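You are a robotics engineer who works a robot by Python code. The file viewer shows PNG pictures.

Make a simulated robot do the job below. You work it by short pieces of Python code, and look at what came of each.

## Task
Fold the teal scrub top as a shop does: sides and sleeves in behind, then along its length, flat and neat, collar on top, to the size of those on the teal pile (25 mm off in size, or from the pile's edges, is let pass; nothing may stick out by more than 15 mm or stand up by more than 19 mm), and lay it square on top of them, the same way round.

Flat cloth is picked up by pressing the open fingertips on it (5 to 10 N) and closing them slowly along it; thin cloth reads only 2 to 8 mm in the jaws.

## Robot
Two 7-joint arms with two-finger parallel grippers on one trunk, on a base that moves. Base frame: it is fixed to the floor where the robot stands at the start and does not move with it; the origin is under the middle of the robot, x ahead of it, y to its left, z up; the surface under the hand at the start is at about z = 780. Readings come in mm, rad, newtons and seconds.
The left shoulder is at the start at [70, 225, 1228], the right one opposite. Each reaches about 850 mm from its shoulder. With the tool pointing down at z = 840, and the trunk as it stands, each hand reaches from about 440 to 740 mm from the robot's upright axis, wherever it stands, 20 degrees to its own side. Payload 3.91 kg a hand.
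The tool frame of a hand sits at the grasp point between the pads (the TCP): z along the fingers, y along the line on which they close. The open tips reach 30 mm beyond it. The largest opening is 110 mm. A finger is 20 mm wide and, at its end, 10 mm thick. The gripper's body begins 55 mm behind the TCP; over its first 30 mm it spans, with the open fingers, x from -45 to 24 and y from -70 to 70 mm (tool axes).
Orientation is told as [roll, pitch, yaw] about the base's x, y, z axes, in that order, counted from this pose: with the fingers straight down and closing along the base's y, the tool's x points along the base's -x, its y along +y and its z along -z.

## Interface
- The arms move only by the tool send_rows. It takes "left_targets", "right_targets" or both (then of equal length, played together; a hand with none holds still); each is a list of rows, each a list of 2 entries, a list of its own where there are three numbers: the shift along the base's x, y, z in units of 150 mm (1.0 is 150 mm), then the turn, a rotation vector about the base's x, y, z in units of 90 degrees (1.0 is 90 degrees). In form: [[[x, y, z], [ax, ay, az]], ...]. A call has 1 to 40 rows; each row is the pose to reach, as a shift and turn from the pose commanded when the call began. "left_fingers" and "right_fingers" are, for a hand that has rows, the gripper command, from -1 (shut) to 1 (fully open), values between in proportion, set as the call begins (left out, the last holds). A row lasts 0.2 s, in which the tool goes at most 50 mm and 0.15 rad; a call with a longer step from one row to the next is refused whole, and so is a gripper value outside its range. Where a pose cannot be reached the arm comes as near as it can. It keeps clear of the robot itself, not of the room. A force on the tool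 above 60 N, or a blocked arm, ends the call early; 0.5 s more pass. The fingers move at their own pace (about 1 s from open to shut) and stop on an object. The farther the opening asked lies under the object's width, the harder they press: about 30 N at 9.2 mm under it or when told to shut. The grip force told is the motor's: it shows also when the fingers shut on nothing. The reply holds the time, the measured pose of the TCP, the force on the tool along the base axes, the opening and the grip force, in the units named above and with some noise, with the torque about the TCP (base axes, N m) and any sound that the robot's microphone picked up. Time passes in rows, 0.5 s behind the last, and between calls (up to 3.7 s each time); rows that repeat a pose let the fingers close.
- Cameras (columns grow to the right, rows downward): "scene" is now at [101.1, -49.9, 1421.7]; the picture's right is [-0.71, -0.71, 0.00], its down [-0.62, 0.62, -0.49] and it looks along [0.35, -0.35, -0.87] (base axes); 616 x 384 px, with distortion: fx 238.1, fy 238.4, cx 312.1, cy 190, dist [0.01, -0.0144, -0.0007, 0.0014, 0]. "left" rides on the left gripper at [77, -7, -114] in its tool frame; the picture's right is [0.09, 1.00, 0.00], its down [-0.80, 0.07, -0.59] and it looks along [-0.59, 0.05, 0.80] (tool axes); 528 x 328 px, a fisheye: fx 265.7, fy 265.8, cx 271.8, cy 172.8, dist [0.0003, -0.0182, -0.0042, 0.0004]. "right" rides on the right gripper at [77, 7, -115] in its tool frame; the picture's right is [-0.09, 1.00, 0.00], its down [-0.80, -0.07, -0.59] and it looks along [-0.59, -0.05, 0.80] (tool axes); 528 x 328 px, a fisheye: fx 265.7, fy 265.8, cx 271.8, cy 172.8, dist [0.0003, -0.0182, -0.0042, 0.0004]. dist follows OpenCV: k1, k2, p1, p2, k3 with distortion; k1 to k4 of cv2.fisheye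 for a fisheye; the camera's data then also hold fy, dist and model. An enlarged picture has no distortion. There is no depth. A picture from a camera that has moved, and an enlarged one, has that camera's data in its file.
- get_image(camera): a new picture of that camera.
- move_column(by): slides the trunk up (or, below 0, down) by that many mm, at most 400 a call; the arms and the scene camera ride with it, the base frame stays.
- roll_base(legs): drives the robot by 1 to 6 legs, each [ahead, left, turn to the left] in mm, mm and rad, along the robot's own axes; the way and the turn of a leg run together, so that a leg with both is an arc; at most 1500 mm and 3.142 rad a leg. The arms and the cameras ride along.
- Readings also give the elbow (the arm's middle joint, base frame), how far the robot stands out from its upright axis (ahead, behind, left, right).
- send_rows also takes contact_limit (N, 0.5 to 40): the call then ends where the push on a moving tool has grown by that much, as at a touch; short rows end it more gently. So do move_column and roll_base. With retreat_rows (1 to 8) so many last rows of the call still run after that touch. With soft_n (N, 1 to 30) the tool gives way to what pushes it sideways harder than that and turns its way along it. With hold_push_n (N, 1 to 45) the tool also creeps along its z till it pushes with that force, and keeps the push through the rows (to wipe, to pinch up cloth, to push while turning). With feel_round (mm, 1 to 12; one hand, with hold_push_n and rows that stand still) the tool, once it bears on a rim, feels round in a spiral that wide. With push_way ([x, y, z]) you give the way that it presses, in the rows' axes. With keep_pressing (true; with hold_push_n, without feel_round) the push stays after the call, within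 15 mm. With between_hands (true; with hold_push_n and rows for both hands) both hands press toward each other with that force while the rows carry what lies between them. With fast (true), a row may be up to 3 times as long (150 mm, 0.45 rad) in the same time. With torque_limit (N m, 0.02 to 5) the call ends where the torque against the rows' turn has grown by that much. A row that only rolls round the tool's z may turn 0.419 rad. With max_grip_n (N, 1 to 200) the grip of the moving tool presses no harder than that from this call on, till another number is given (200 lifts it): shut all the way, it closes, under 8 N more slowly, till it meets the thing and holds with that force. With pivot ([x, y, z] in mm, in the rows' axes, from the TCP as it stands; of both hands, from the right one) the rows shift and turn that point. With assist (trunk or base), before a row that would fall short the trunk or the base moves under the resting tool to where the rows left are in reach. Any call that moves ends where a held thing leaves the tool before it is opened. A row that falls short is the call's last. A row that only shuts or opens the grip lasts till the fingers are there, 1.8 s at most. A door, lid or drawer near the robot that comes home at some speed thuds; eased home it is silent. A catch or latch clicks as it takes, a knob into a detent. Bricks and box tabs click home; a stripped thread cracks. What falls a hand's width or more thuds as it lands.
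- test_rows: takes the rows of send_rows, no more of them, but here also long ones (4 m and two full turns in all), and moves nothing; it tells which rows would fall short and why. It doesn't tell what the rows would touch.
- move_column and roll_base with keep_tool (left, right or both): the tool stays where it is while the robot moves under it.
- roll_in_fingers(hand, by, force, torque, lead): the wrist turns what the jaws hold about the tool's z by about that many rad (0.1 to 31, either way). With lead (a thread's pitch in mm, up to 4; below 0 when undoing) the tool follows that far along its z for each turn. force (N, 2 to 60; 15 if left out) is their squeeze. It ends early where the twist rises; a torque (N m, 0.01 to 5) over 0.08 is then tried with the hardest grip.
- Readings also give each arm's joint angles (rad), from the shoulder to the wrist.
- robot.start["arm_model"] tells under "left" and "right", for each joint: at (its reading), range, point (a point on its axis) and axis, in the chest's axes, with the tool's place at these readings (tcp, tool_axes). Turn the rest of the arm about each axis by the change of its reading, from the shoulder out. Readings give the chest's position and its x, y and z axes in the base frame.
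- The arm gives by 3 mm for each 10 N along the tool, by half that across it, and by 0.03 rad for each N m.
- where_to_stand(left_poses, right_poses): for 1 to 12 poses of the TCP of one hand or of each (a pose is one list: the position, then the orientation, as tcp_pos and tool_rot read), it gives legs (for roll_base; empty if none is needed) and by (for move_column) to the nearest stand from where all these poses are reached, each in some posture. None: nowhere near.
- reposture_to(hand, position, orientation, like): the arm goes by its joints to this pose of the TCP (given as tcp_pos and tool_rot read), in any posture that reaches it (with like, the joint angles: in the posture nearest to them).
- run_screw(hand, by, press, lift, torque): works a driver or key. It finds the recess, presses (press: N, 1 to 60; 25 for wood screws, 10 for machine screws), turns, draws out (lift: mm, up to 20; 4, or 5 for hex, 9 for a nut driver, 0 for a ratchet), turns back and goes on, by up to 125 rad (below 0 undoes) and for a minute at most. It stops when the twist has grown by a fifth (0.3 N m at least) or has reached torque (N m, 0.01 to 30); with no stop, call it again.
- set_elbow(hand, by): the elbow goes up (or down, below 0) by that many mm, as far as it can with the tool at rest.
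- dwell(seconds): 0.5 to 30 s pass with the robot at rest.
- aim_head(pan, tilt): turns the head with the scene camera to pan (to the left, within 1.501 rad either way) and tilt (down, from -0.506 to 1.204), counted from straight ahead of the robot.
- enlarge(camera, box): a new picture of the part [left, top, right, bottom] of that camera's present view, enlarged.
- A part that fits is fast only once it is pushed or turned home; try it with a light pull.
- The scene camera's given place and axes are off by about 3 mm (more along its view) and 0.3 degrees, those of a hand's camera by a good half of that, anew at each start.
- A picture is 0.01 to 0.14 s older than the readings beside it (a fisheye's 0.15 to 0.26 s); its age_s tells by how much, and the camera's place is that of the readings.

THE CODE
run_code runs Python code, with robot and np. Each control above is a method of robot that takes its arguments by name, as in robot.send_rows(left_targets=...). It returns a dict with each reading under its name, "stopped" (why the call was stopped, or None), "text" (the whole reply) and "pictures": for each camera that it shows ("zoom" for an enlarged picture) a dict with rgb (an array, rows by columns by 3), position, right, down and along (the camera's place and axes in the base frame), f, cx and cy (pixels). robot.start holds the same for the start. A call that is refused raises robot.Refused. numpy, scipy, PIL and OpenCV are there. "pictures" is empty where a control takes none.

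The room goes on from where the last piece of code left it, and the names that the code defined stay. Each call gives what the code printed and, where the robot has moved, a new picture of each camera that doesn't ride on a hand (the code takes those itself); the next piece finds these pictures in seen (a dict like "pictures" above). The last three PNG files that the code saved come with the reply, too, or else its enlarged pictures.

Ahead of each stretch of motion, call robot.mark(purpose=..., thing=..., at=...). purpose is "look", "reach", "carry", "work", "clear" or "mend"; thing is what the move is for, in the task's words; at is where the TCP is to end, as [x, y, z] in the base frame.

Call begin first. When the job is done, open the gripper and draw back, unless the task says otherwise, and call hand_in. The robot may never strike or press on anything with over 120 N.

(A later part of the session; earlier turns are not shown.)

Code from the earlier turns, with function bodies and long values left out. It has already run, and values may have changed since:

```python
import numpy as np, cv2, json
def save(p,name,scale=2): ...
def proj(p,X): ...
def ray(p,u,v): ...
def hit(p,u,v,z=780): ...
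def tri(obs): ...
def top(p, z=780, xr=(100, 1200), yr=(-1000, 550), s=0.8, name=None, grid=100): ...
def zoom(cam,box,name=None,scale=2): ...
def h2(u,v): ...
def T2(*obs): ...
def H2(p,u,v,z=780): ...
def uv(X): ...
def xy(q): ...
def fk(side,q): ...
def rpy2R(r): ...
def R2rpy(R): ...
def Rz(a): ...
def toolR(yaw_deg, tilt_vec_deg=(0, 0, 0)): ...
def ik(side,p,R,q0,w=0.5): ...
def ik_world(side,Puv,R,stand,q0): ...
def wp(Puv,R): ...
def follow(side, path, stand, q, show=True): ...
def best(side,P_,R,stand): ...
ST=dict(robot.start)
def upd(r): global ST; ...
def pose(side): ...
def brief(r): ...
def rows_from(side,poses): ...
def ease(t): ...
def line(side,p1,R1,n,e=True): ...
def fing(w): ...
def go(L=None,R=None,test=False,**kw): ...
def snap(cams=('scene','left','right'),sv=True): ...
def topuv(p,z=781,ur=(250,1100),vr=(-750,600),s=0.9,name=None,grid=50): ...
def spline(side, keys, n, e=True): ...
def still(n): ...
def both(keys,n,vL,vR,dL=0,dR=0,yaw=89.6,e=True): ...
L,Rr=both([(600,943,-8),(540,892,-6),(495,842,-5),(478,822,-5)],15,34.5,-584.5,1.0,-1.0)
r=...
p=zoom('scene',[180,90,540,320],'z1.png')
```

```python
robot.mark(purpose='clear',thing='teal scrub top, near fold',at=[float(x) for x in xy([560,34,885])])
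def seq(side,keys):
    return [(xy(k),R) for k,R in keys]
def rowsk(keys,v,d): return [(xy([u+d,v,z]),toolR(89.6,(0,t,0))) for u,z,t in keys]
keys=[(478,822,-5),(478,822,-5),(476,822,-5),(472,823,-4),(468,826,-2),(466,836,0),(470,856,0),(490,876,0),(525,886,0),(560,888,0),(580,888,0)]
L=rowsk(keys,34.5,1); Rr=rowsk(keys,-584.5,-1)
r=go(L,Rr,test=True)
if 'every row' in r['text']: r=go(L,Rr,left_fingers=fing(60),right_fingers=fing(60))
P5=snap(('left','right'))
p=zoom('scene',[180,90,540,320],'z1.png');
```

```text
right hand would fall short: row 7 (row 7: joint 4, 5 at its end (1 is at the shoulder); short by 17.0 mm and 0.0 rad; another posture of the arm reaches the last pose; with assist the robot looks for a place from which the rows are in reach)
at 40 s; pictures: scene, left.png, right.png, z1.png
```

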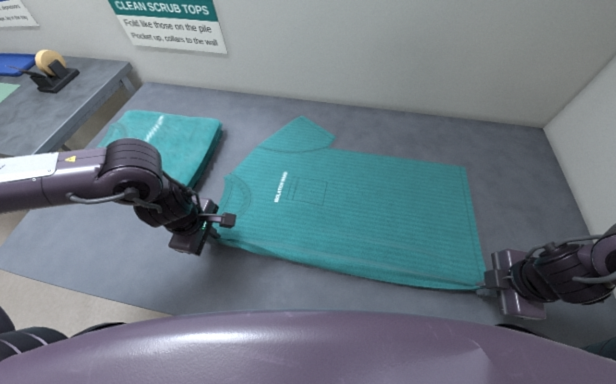

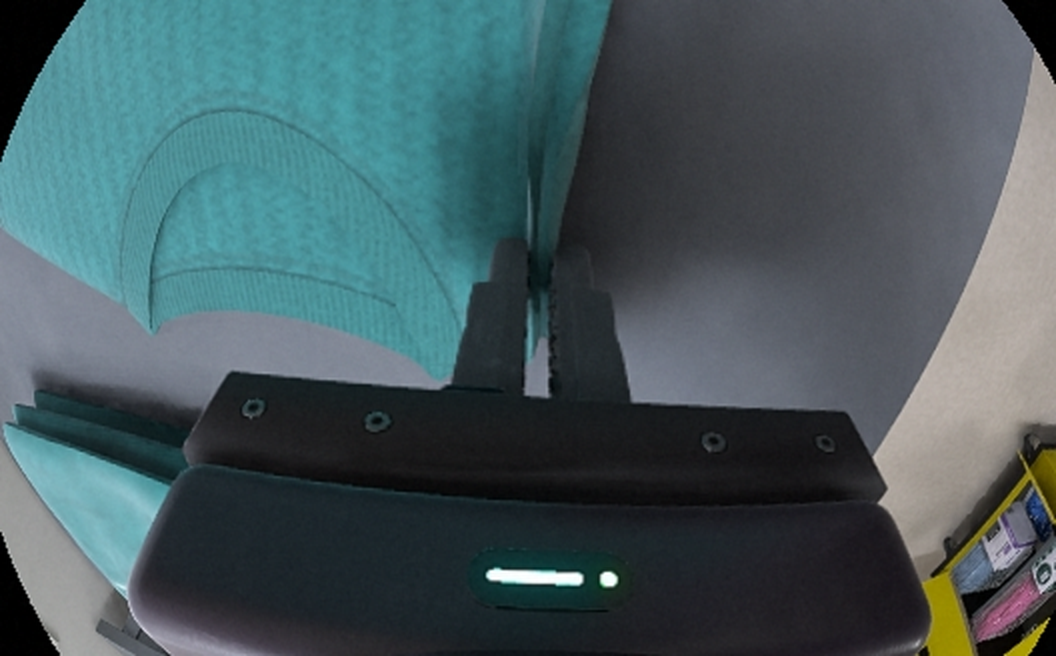

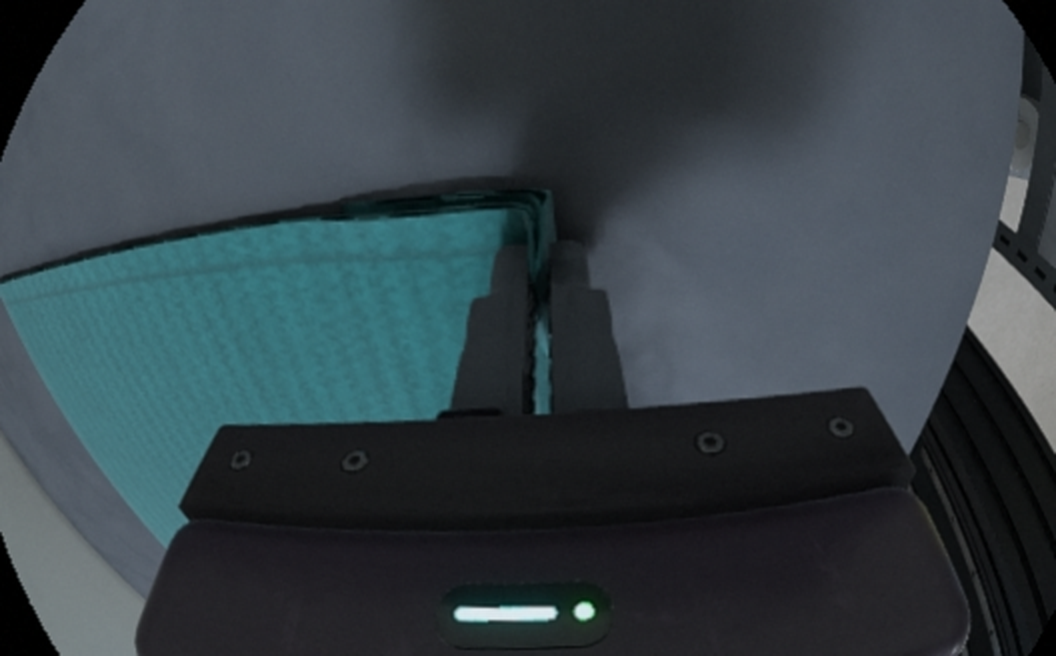

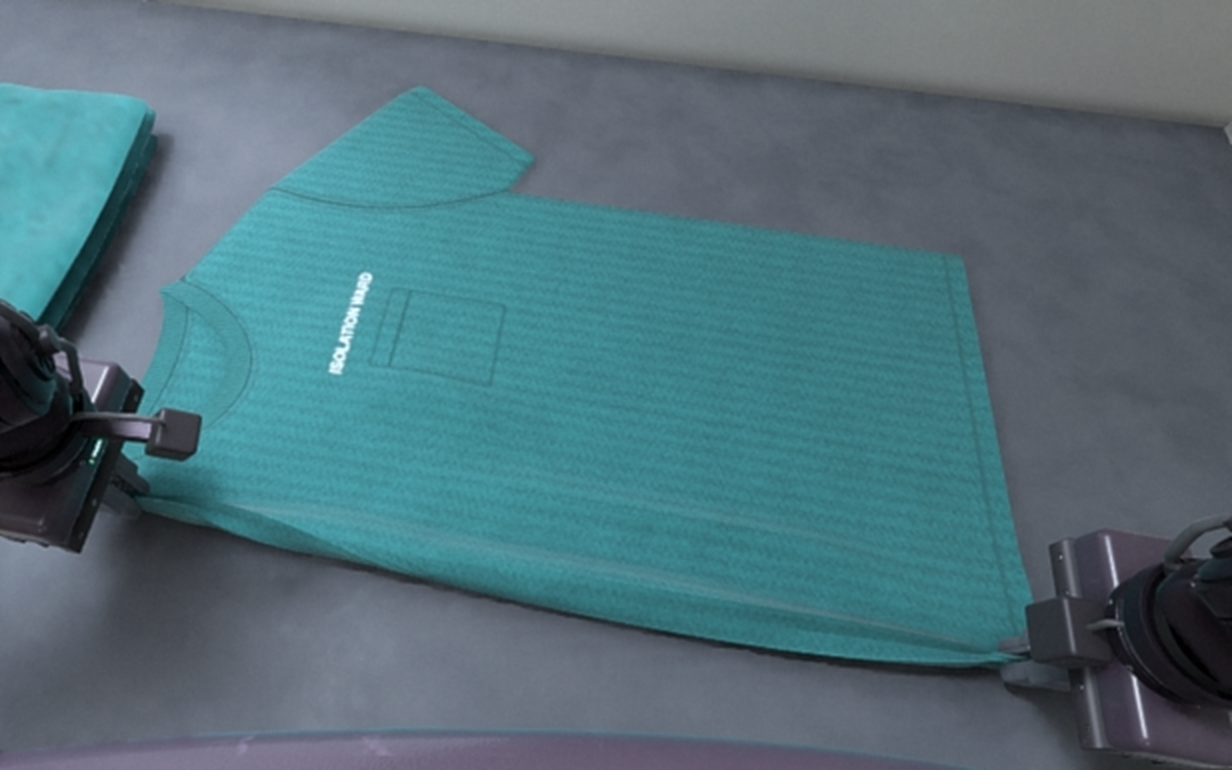

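```python
keys=[(478,822,-5),(478,822,-5),(477,822,-4),(473,823,-2),(470,826,1),(471,836,5),(477,854,8),(495,872,8),(525,884,6),(560,888,3),(580,888,2)]
L=rowsk(keys,34.5,1); Rr=rowsk(keys,-584.5,-1)
r=go(L,Rr,test=True)
if 'every row' in r['text']:
    r=go(L,Rr,left_fingers=fing(60),right_fingers=fing(60))
    P5=snap(('left','right'))
    p=zoom('scene',[180,90,540,320],'z1.png');
```

```text
every row is in reach
t 42.4 stopped None
  left uvz [580.5  34.3 888.2] rpy [ 2.2 -0.1 89.6] F [-1.2 -1.4 -2.7] w 59.9 gf 0.1 q [ 2.03  0.83 -2.13  1.98 -1.28  0.22 -2.24] el [ 378.  215. 1235.]
  right uvz [ 579.3 -584.6  887.9] rpy [ 2.1 -0.1 89.2] F [0.5 0.5 1.8] w 59.7 gf 0.0 q [ 0.25  1.73 -0.32  2.21 -1.44  0.11  0.79] el [ 362. -760. 1195.]
  chest [ 196.2 -260.1 1149.1] base [137.6, -295.4, -0.036] out [500.0, 260.0, 510.0, 600.0]
at 42 s; pictures: scene, left.png, right.png, z1.png
```

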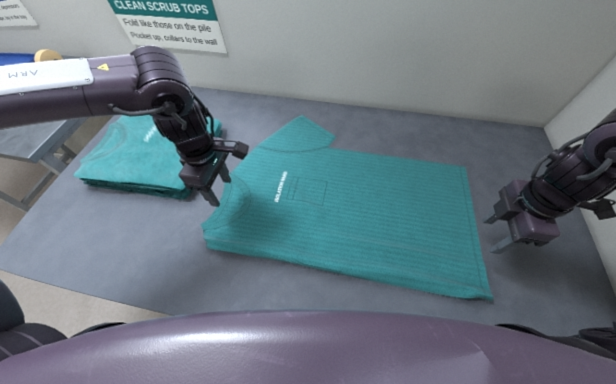

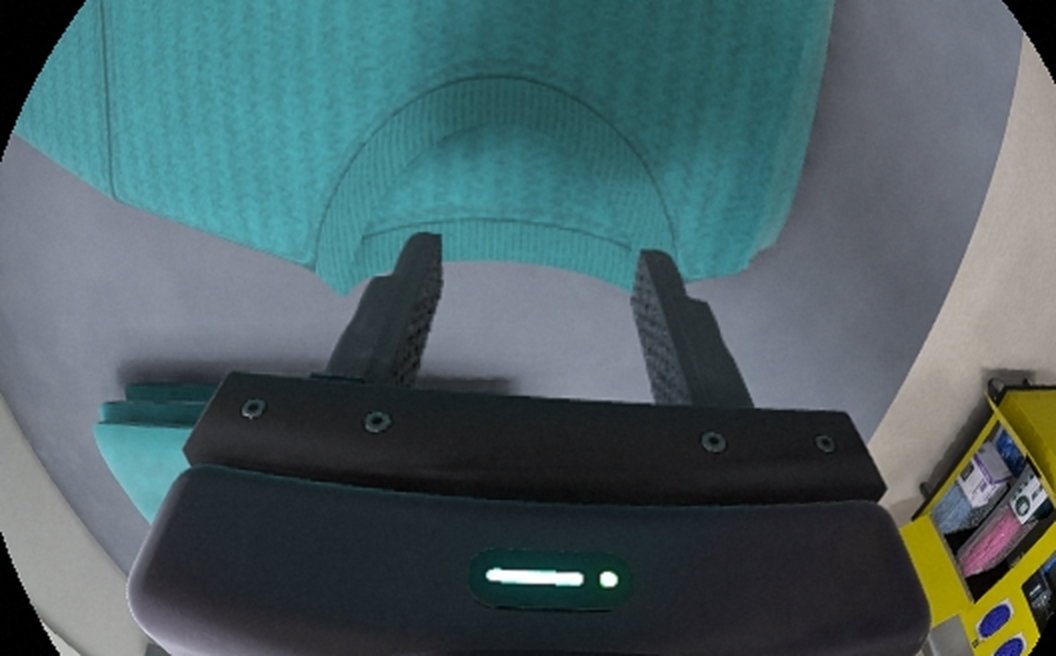

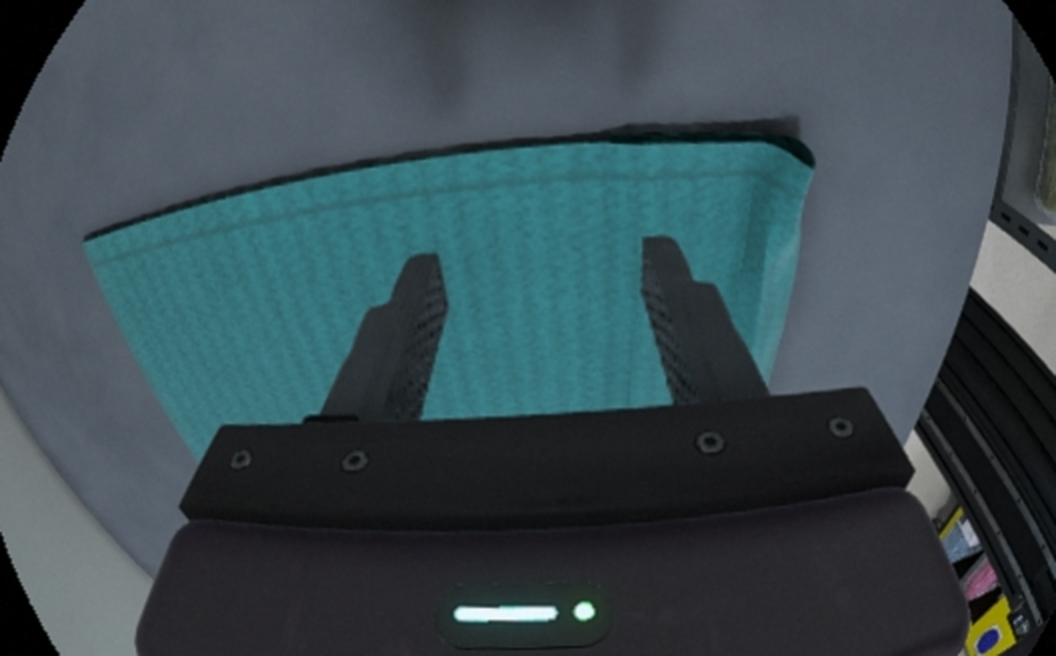

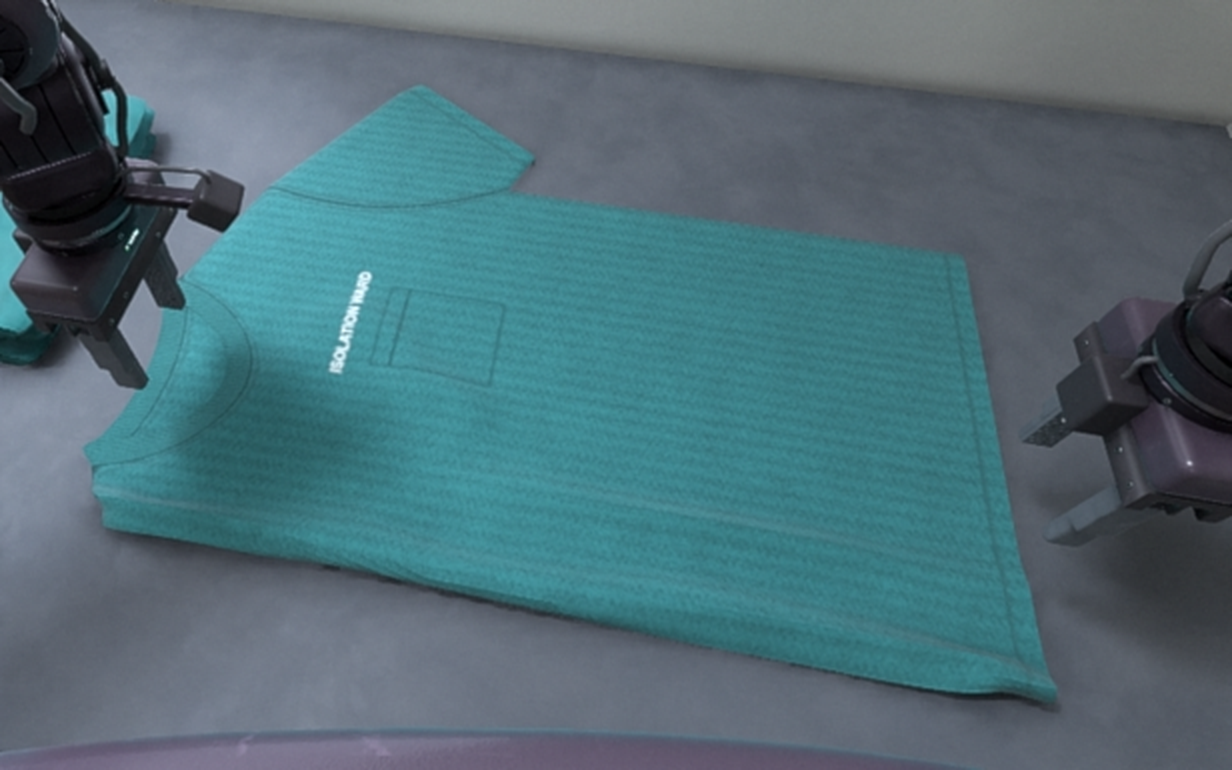

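```python
topuv(p,786,(400,1000),(-680,160),1.4,'z1.png');
q=zoom('right',[290,30,430,130],'z2.png')
s=zoom('scene',[440,265,510,310],'z3.png')
for n,(a,b) in dict(hem_far=(83,241),corner=(815,166),flap_end=(610,140),fold2=(770,380)).items(): print('R',n,uv(H2(P5['right'],a,b,785)))
for n,(a,b) in dict(tipf=(345,296),neckf=(315,270),neckn=(678,262),neck_bottom=(495,75),shoulder=(115,198),corner=(775,245),fold=(832,5)).items(): print('L',n,uv(H2(P5['left'],a,b,786)))
```

```text
R hem_far [ 837.87 -610.04  785.  ]
R corner [ 448.5  -588.54  785.  ]
R flap_end [ 545.91 -603.78  785.  ]
R fold2 [ 455.38 -459.85  785.  ]
L tipf [669.53  93.01 786.  ]
L neckf [683.4   78.62 786.  ]
L neckn [509.96  65.73 786.  ]
L neck_bottom [599.35 -13.36 786.  ]
L shoulder [800.98  33.93 786.  ]
L corner [461.67  51.34 786.  ]
L fold [461.13 -68.96 786.  ]
at 42 s; pictures: z1.png, z2.png, z3.png
```

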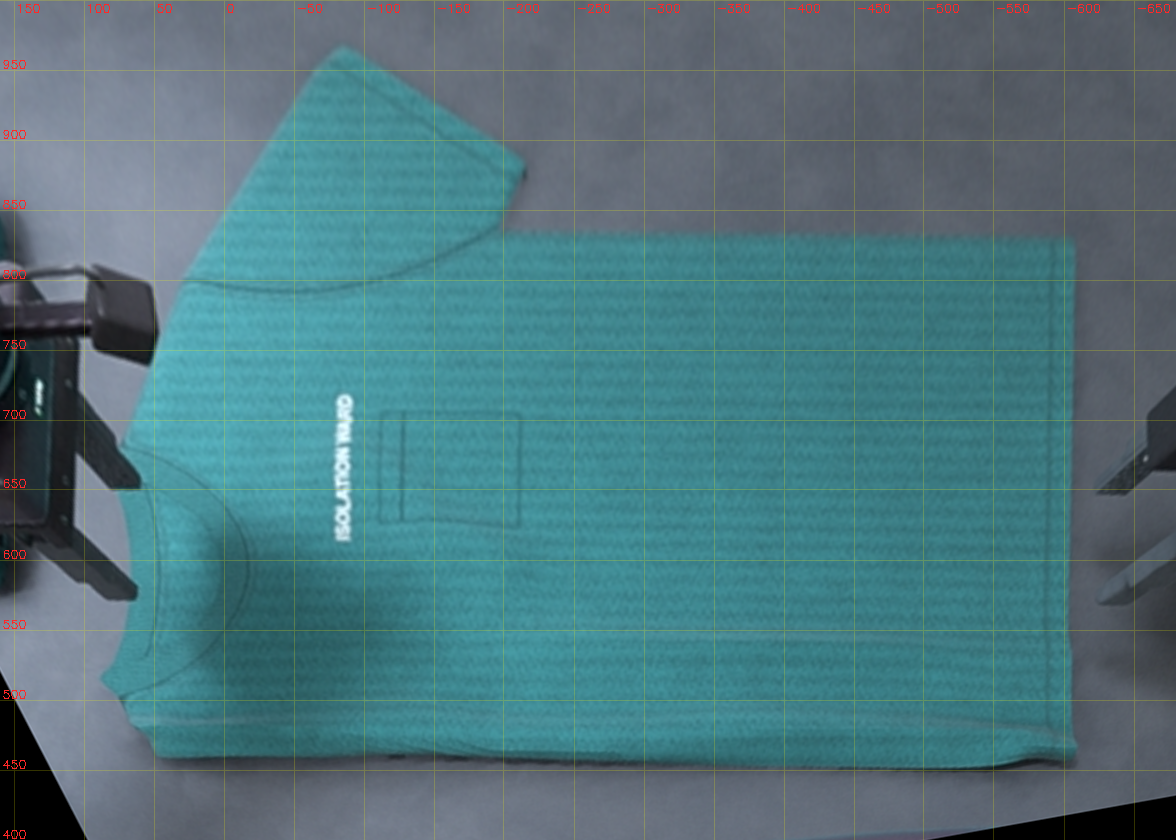

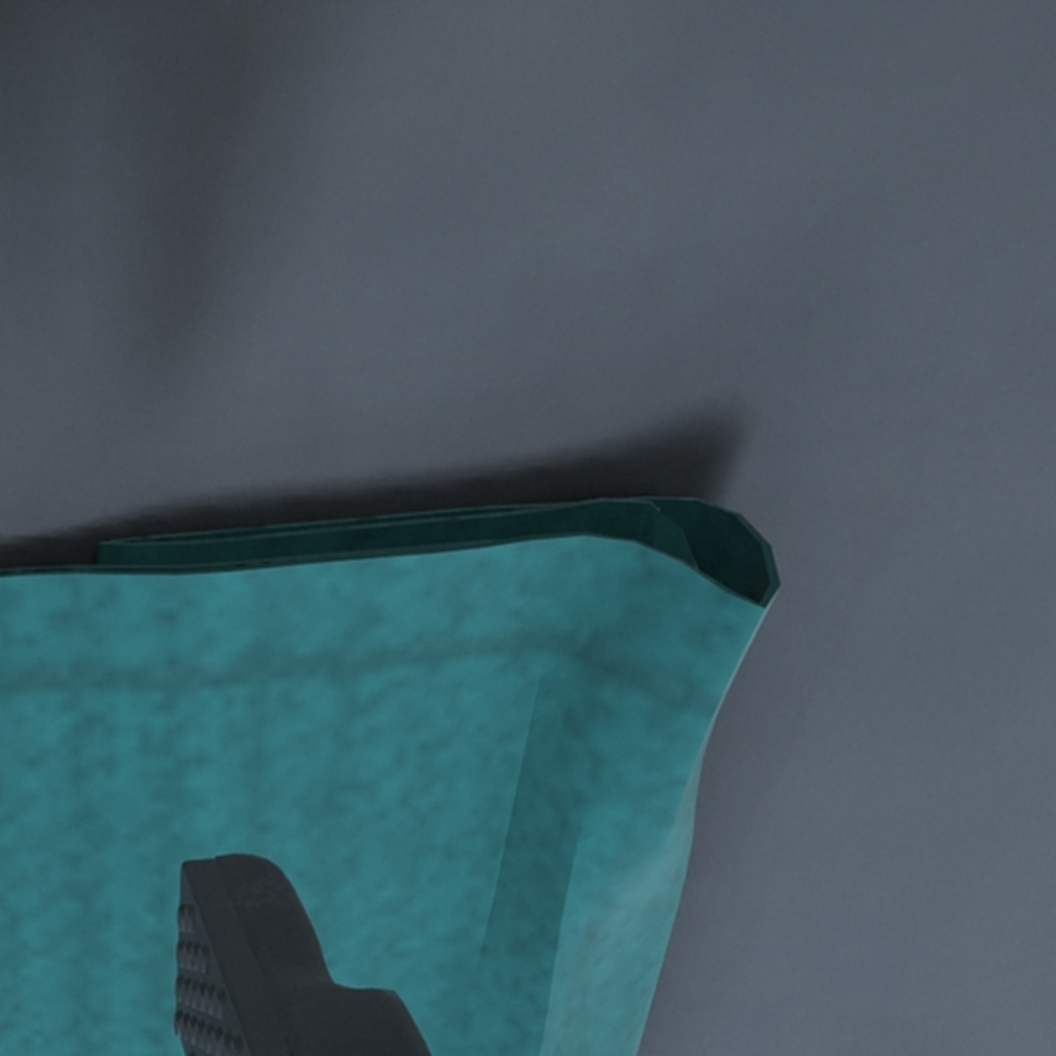

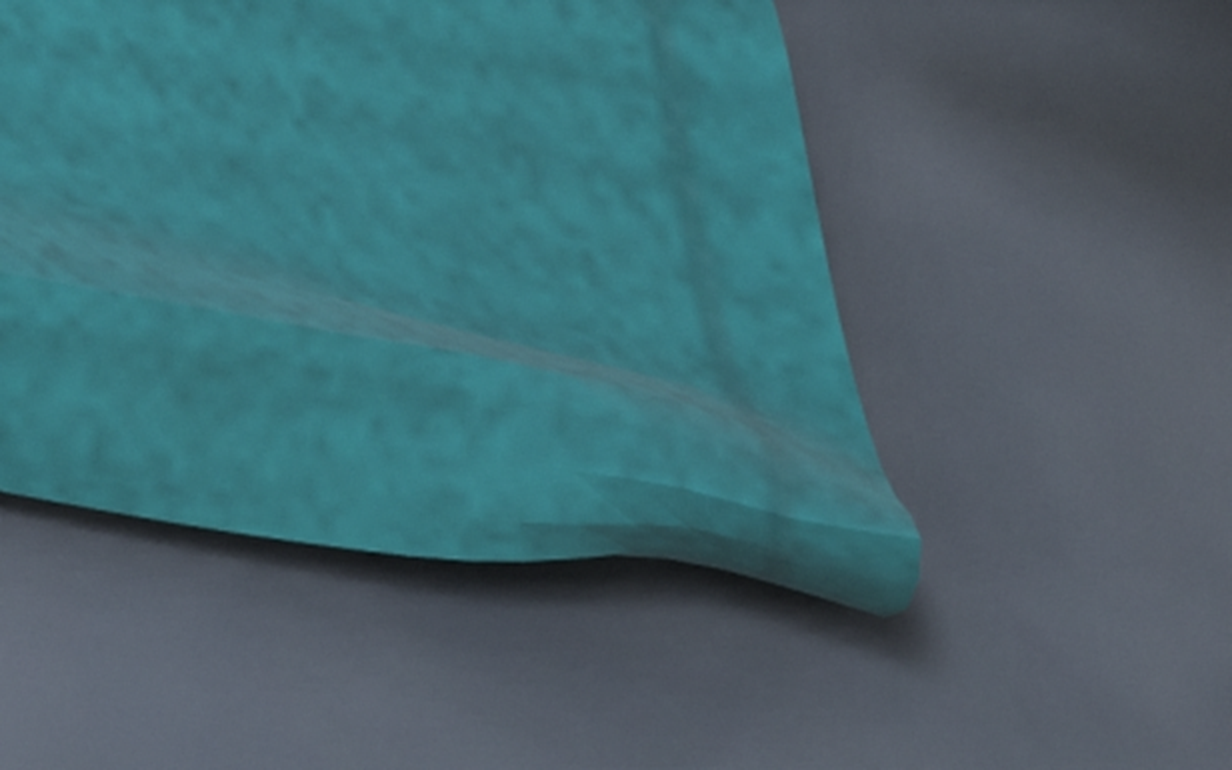

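```python
robot.mark(purpose='reach',thing='teal scrub top, far side fold line',at=[float(x) for x in xy([735,29,812])])
Rf=toolR(89.3)
L=spline('left',[([690,30,868],Rf),([730,29,838],Rf),([735,29,814],Rf)],10); Rr=spline('right',[([684,-586,868],Rf),([722,-587,838],Rf),([727,-587,814],Rf)],10)
r=go(L,Rr,test=True)
if 'every row' in r['text']:
    r=go(L,Rr)
    r=upd(robot.send_rows(left_targets=still(5),right_targets=still(5),hold_push_n=8)); brief(r)
    P6=snap(('left','right'))
```

```text
every row is in reach
t 44.9 stopped None
  left uvz [735.9  29.4 813.2] rpy [-0.1  0.2 89.2] F [-0.1  1.2 -0.5] w 59.9 gf 0.0 q [ 1.75  0.4  -2.18  1.23 -1.1   0.33 -2.48] el [ 478.  124. 1190.]
  right uvz [ 727.2 -586.9  813.7] rpy [-0.1 -0.1 89.5] F [0.1 1.5 2.4] w 59.5 gf 0.0 q [-0.93  2.2   0.37  1.66 -0.89  0.3   0.79] el [ 498. -676. 1243.]
  chest [ 197.8 -260.  1149.6] base [137.6, -295.4, -0.036] out [650.0, 260.0, 410.0, 540.0]
t 46.1 stopped None
  left uvz [736.   29.2 811.9] rpy [ 0.   0.2 89.2] F [-2.3 -0.6  7.9] w 60.1 gf 0.0 q [ 1.74  0.39 -2.18  1.22 -1.1   0.34 -2.48] el [ 480.  123. 1188.]
  right uvz [ 727.1 -586.9  812.5] rpy [-0.2  0.3 89.5] F [0.4 0.3 9.4] w 59.5 gf 0.2 q [-0.94  2.2   0.38  1.66 -0.88  0.29  0.79] el [ 501. -674. 1243.]
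  chest [ 195.9 -260.2 1149.7] base [137.6, -295.5, -0.036] out [650.0, 260.0, 400.0, 540.0]
at 46 s; pictures: scene, left.png, right.png
```

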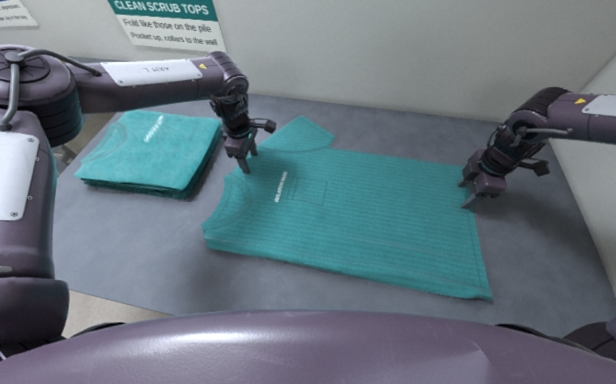

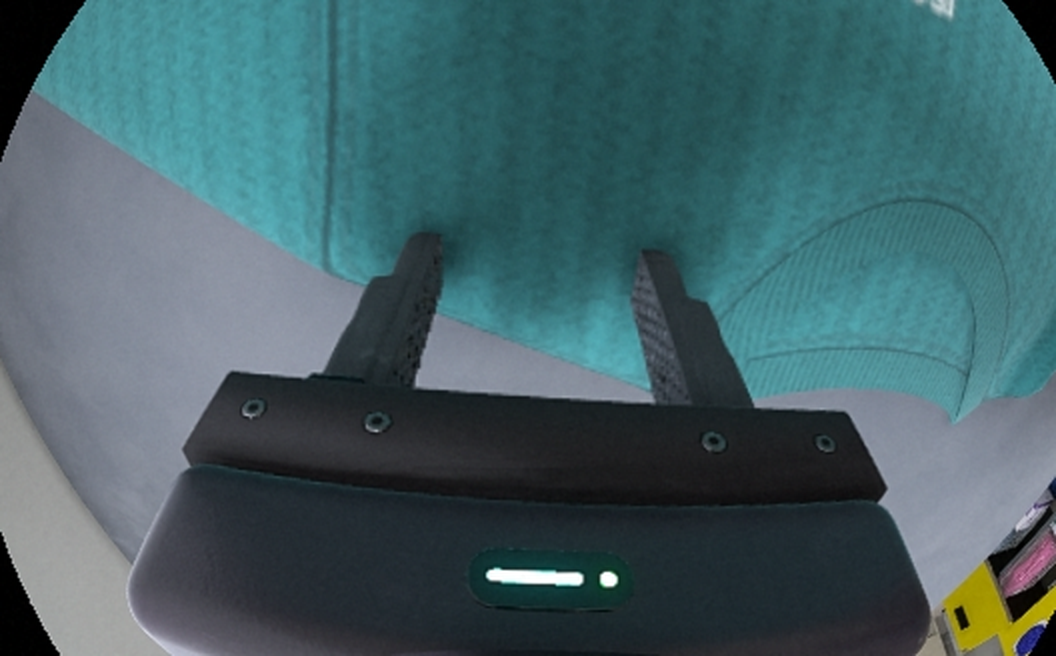

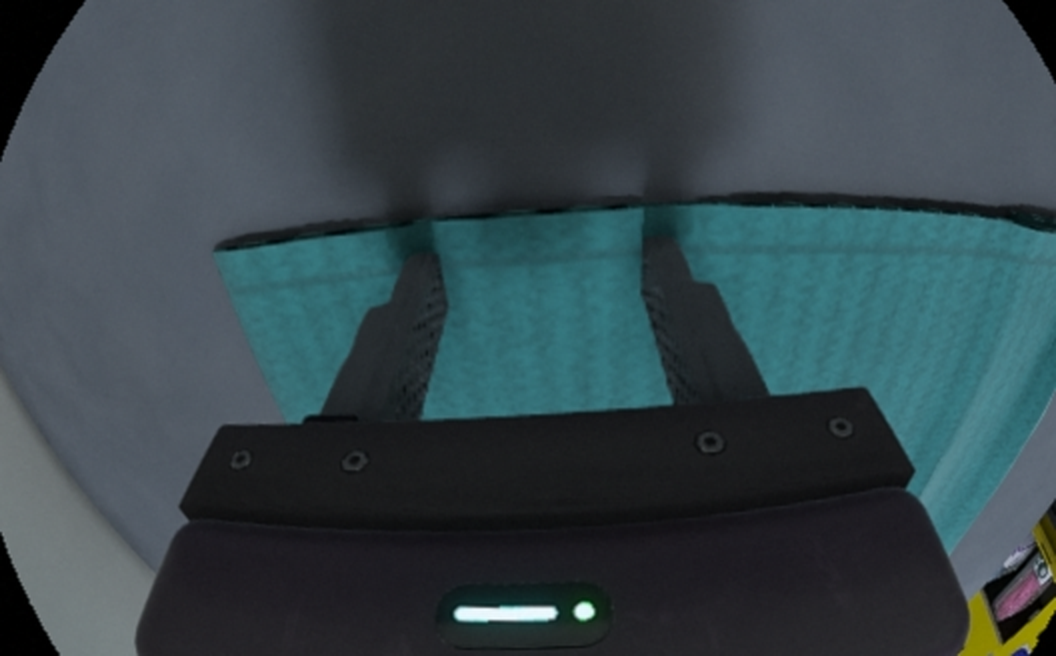

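```python
robot.mark(purpose='work',thing='teal scrub top: pinch the far fold line',at=[float(x) for x in xy([735,29,812])])
r=upd(robot.send_rows(left_targets=still(3),right_targets=still(3),hold_push_n=8,left_fingers=fing(32),right_fingers=fing(32))); brief(r)
r=upd(robot.send_rows(left_targets=still(5),right_targets=still(5),hold_push_n=8,left_fingers=-1,right_fingers=-1)); brief(r)
P6=snap(('left','right'))
p=zoom('scene',[180,90,540,320]);
topuv(p,786,(400,1000),(-680,160),1.4,'z1.png');
```

```text
t 48.9 stopped None
  left uvz [736.3  28.6 811.9] rpy [ 0.   0.1 88.9] F [0.9 0.3 9.5] w 32.8 gf 0.0 q [ 1.75  0.39 -2.18  1.22 -1.1   0.33 -2.48] el [ 480.  122. 1188.]
  right uvz [ 727.3 -586.5  812.5] rpy [-0.1  0.1 89.6] F [0.4 0.3 8. ] w 30.9 gf 0.7 q [-0.94  2.2   0.38  1.66 -0.88  0.3   0.79] el [ 501. -675. 1243.]
  chest [ 196.1 -260.  1149.6] base [137.7, -295.5, -0.036] out [650.0, 260.0, 400.0, 540.0]
t 51.2 stopped None
  left uvz [735.5  28.6 812.2] rpy [-0.1  0.1 89.1] F [-1.3 -0.3  7.1] w 4.5 gf 29.9 q [ 1.75  0.39 -2.18  1.22 -1.1   0.33 -2.48] el [ 480.  123. 1188.]
  right uvz [ 727.3 -586.9  812.7] rpy [-0.4 -0.1 89.7] F [0.1 1.1 8.5] w 4.2 gf 29.9 q [-0.94  2.2   0.37  1.66 -0.88  0.3   0.79] el [ 499. -676. 1242.]
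  chest [ 195.9 -260.  1149.6] base [137.6, -295.5, -0.036] out [640.0, 260.0, 410.0, 540.0]
at 51 s; pictures: scene, left.png, right.png, z1.png
```

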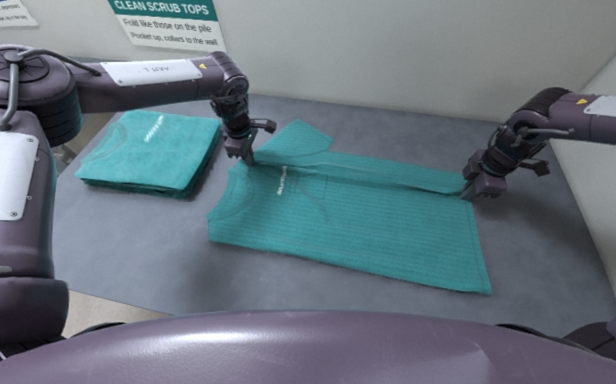

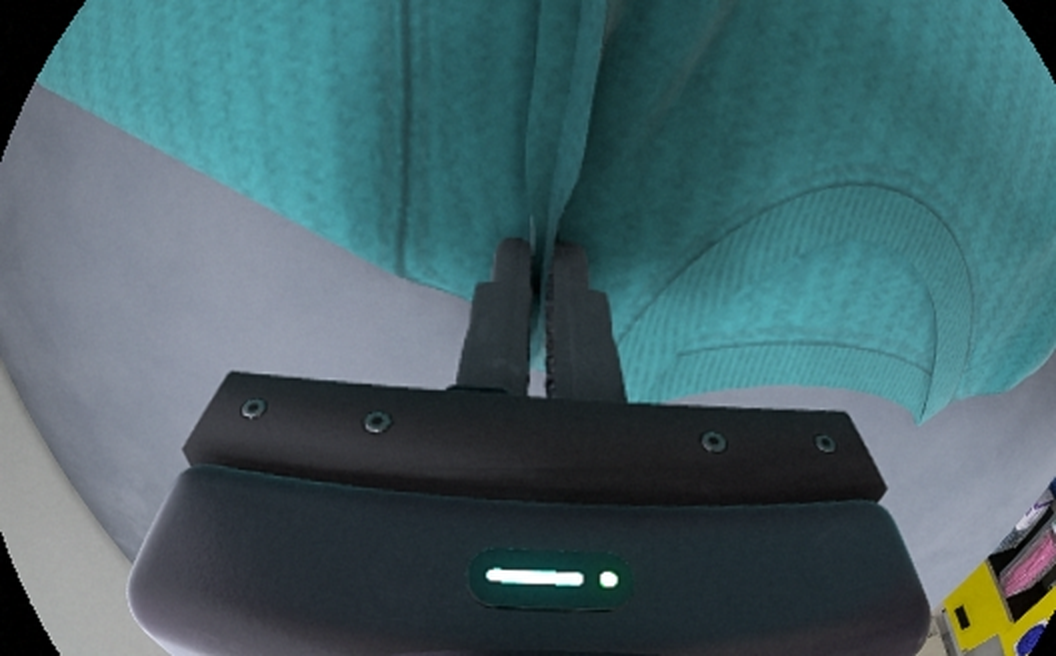

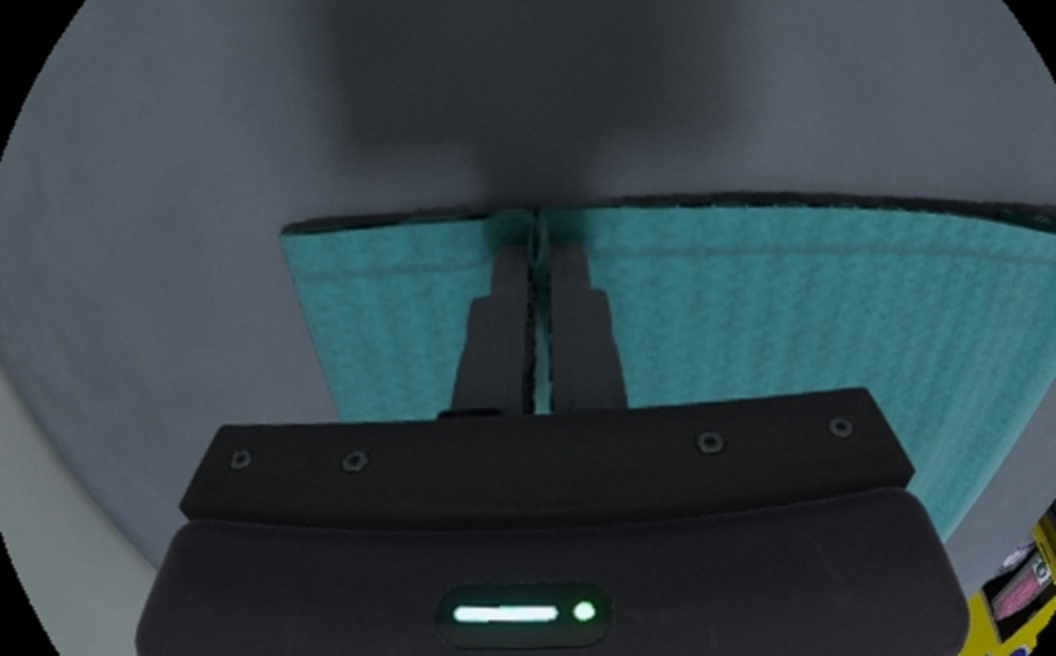

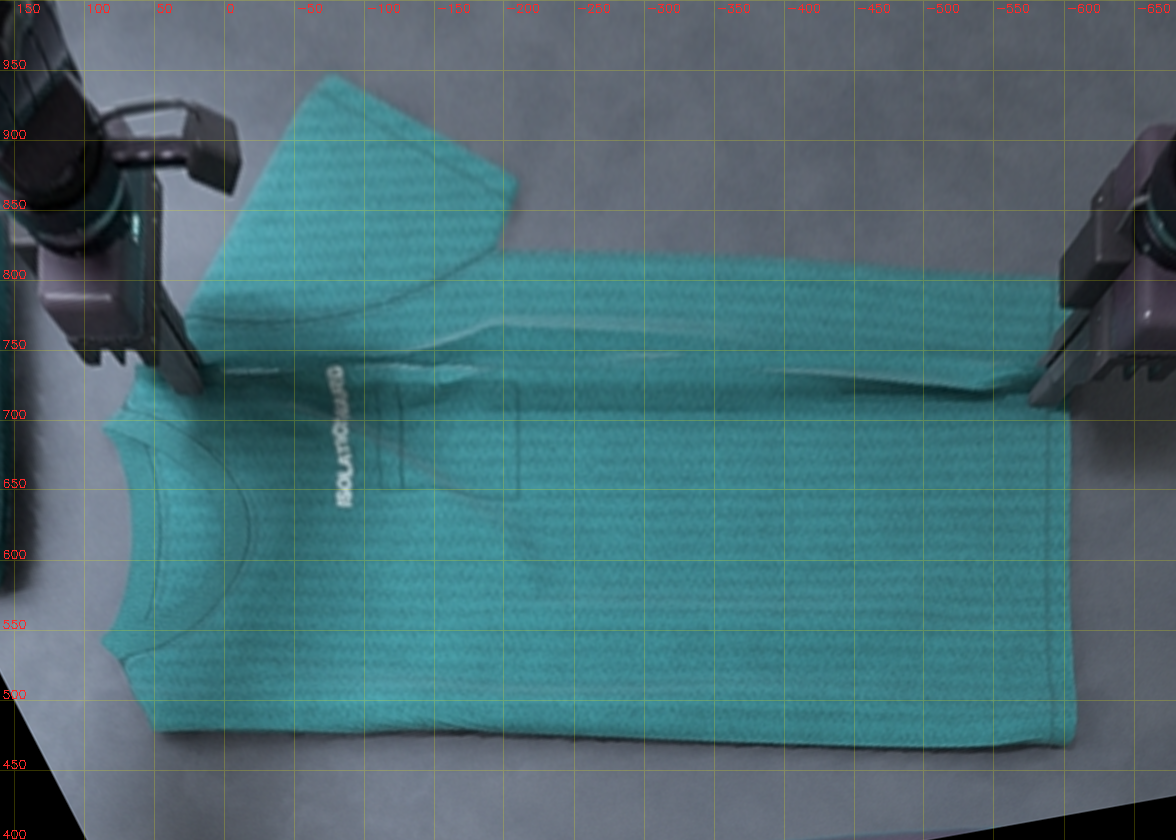

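```python
robot.mark(purpose='work',thing='teal scrub top: fold the far side and sleeve in behind',at=[float(x) for x in xy([455,30,1048])])
L,Rr=both([(702,845,0),(648,917,5),(585,987,12),(515,1037,20),(450,1048,25)],22,30,-588.3,4,-4,yaw=89.3)
r=go(L,Rr,test=True)
if 'every row' in r['text']:
    r=go(L,Rr)
    P7=snap(('left','right'))
    p=zoom('scene',[100,60,616,384],'z1.png');
```

```text
every row is in reach
t 56.2 stopped None
  left uvz [ 454.    30.6 1043.4] rpy [24.8  0.4 89.4] F [-0.4 -0.9 -1.5] w 4.2 gf 30.1 q [ 2.74  0.64 -2.49  2.17 -1.41  1.03 -2.33] el [ 300.  161. 1372.]
  right uvz [ 445.7 -588.7 1045.5] rpy [25.   0.6 89.3] F [0.8 2.5 0.5] w 4.2 gf 30.6 q [ 0.34  2.5  -0.23  2.41 -1.44  1.02  0.62] el [ 275. -659. 1381.]
  chest [ 195.4 -259.9 1149.8] base [137.6, -295.5, -0.036] out [450.0, 260.0, 470.0, 480.0]
at 57 s; pictures: scene, left.png, right.png, z1.png
```

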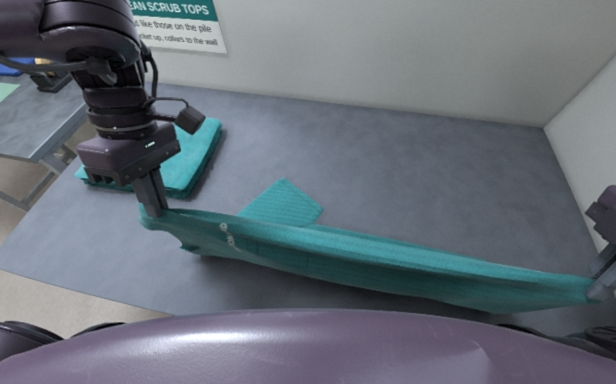

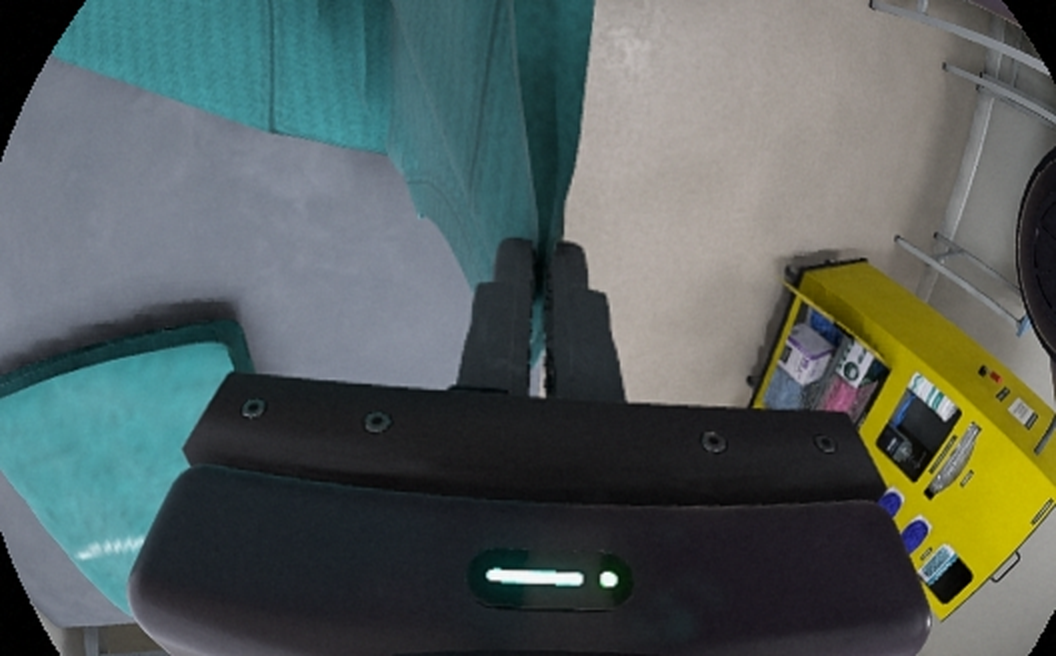

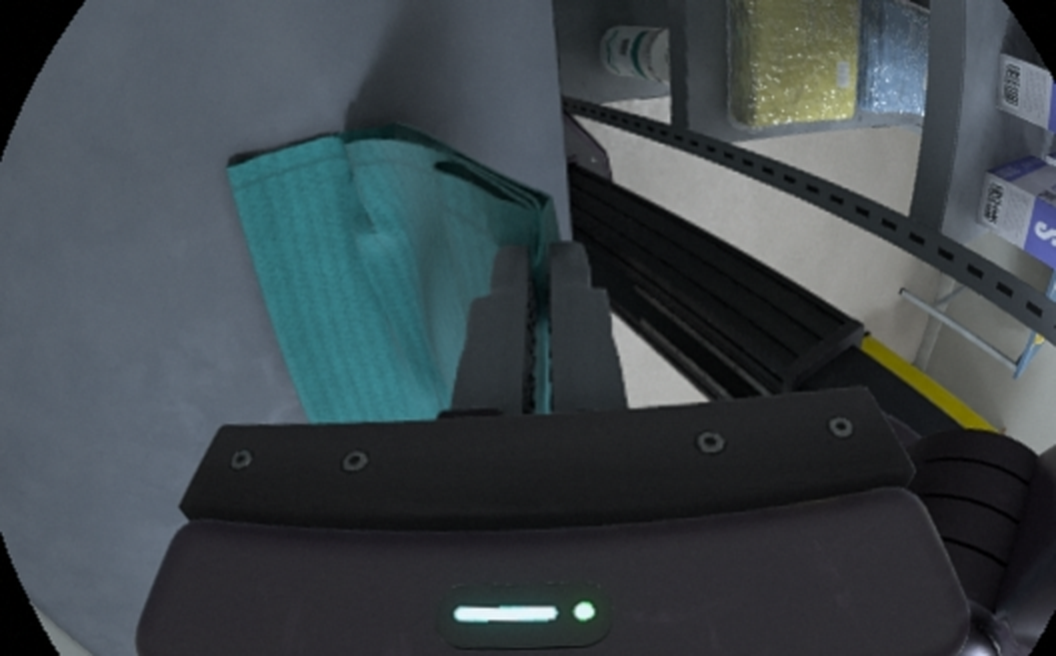

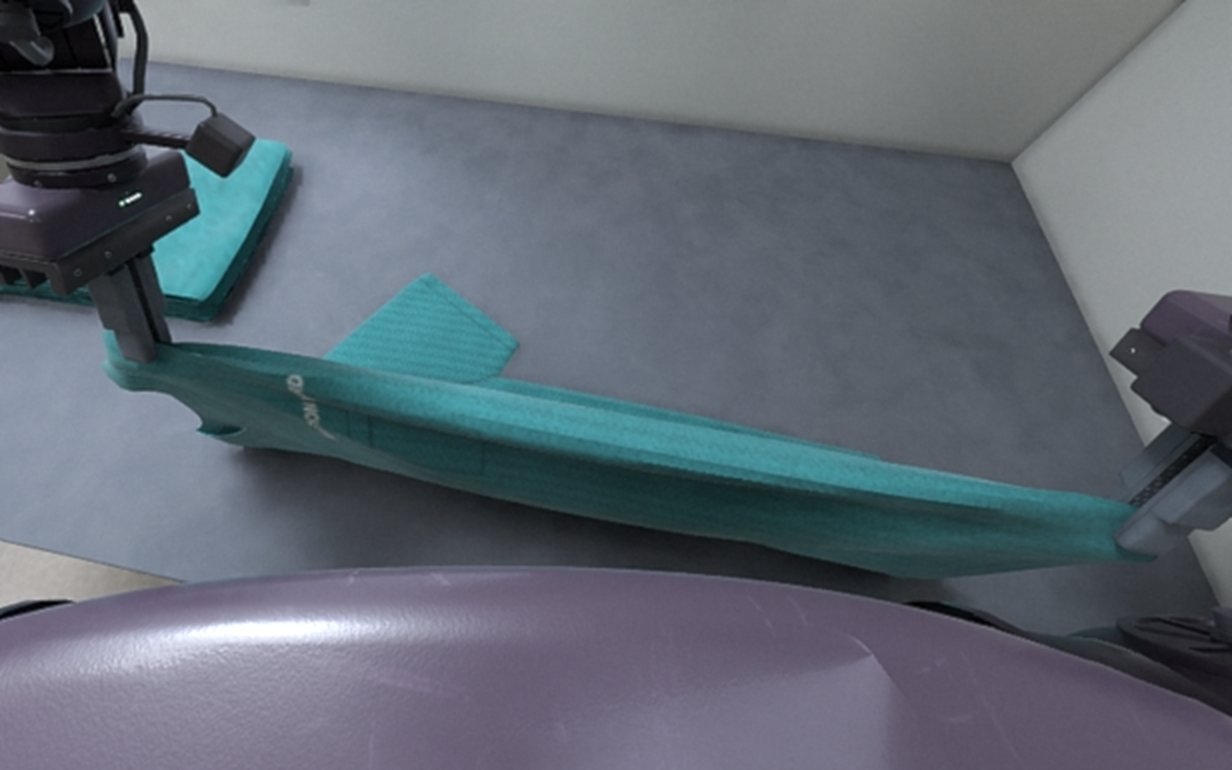

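```python
s=zoom('left',[130,0,310,130],'z1.png')
q=zoom('right',[100,40,300,215],'z2.png')
print('tip',uv(H2(p,431,274,783)),'cuff',uv(H2(p,520,345,783)),'flap edge',uv(H2(p,700,417,783)))
print('R flap corner',uv(H2(P7['right'],228,166,783)),'foot',uv(H2(P7['right'],343,140,783)))
print('L shoulder',uv(H2(P7['left'],272,132,783)),'foot',uv(H2(P7['left'],387,153,783)))
```

```text
tip [696.45 -86.8  783.  ] cuff [ 613.85 -216.32  783.  ] flap edge [ 560.17 -425.32  783.  ]
R flap corner [ 553.04 -609.55  783.  ] foot [ 472.07 -600.98  783.  ]
L shoulder [528.71  30.08 783.  ] foot [450.57  56.6  783.  ]
at 57 s; pictures: z1.png, z2.png
```

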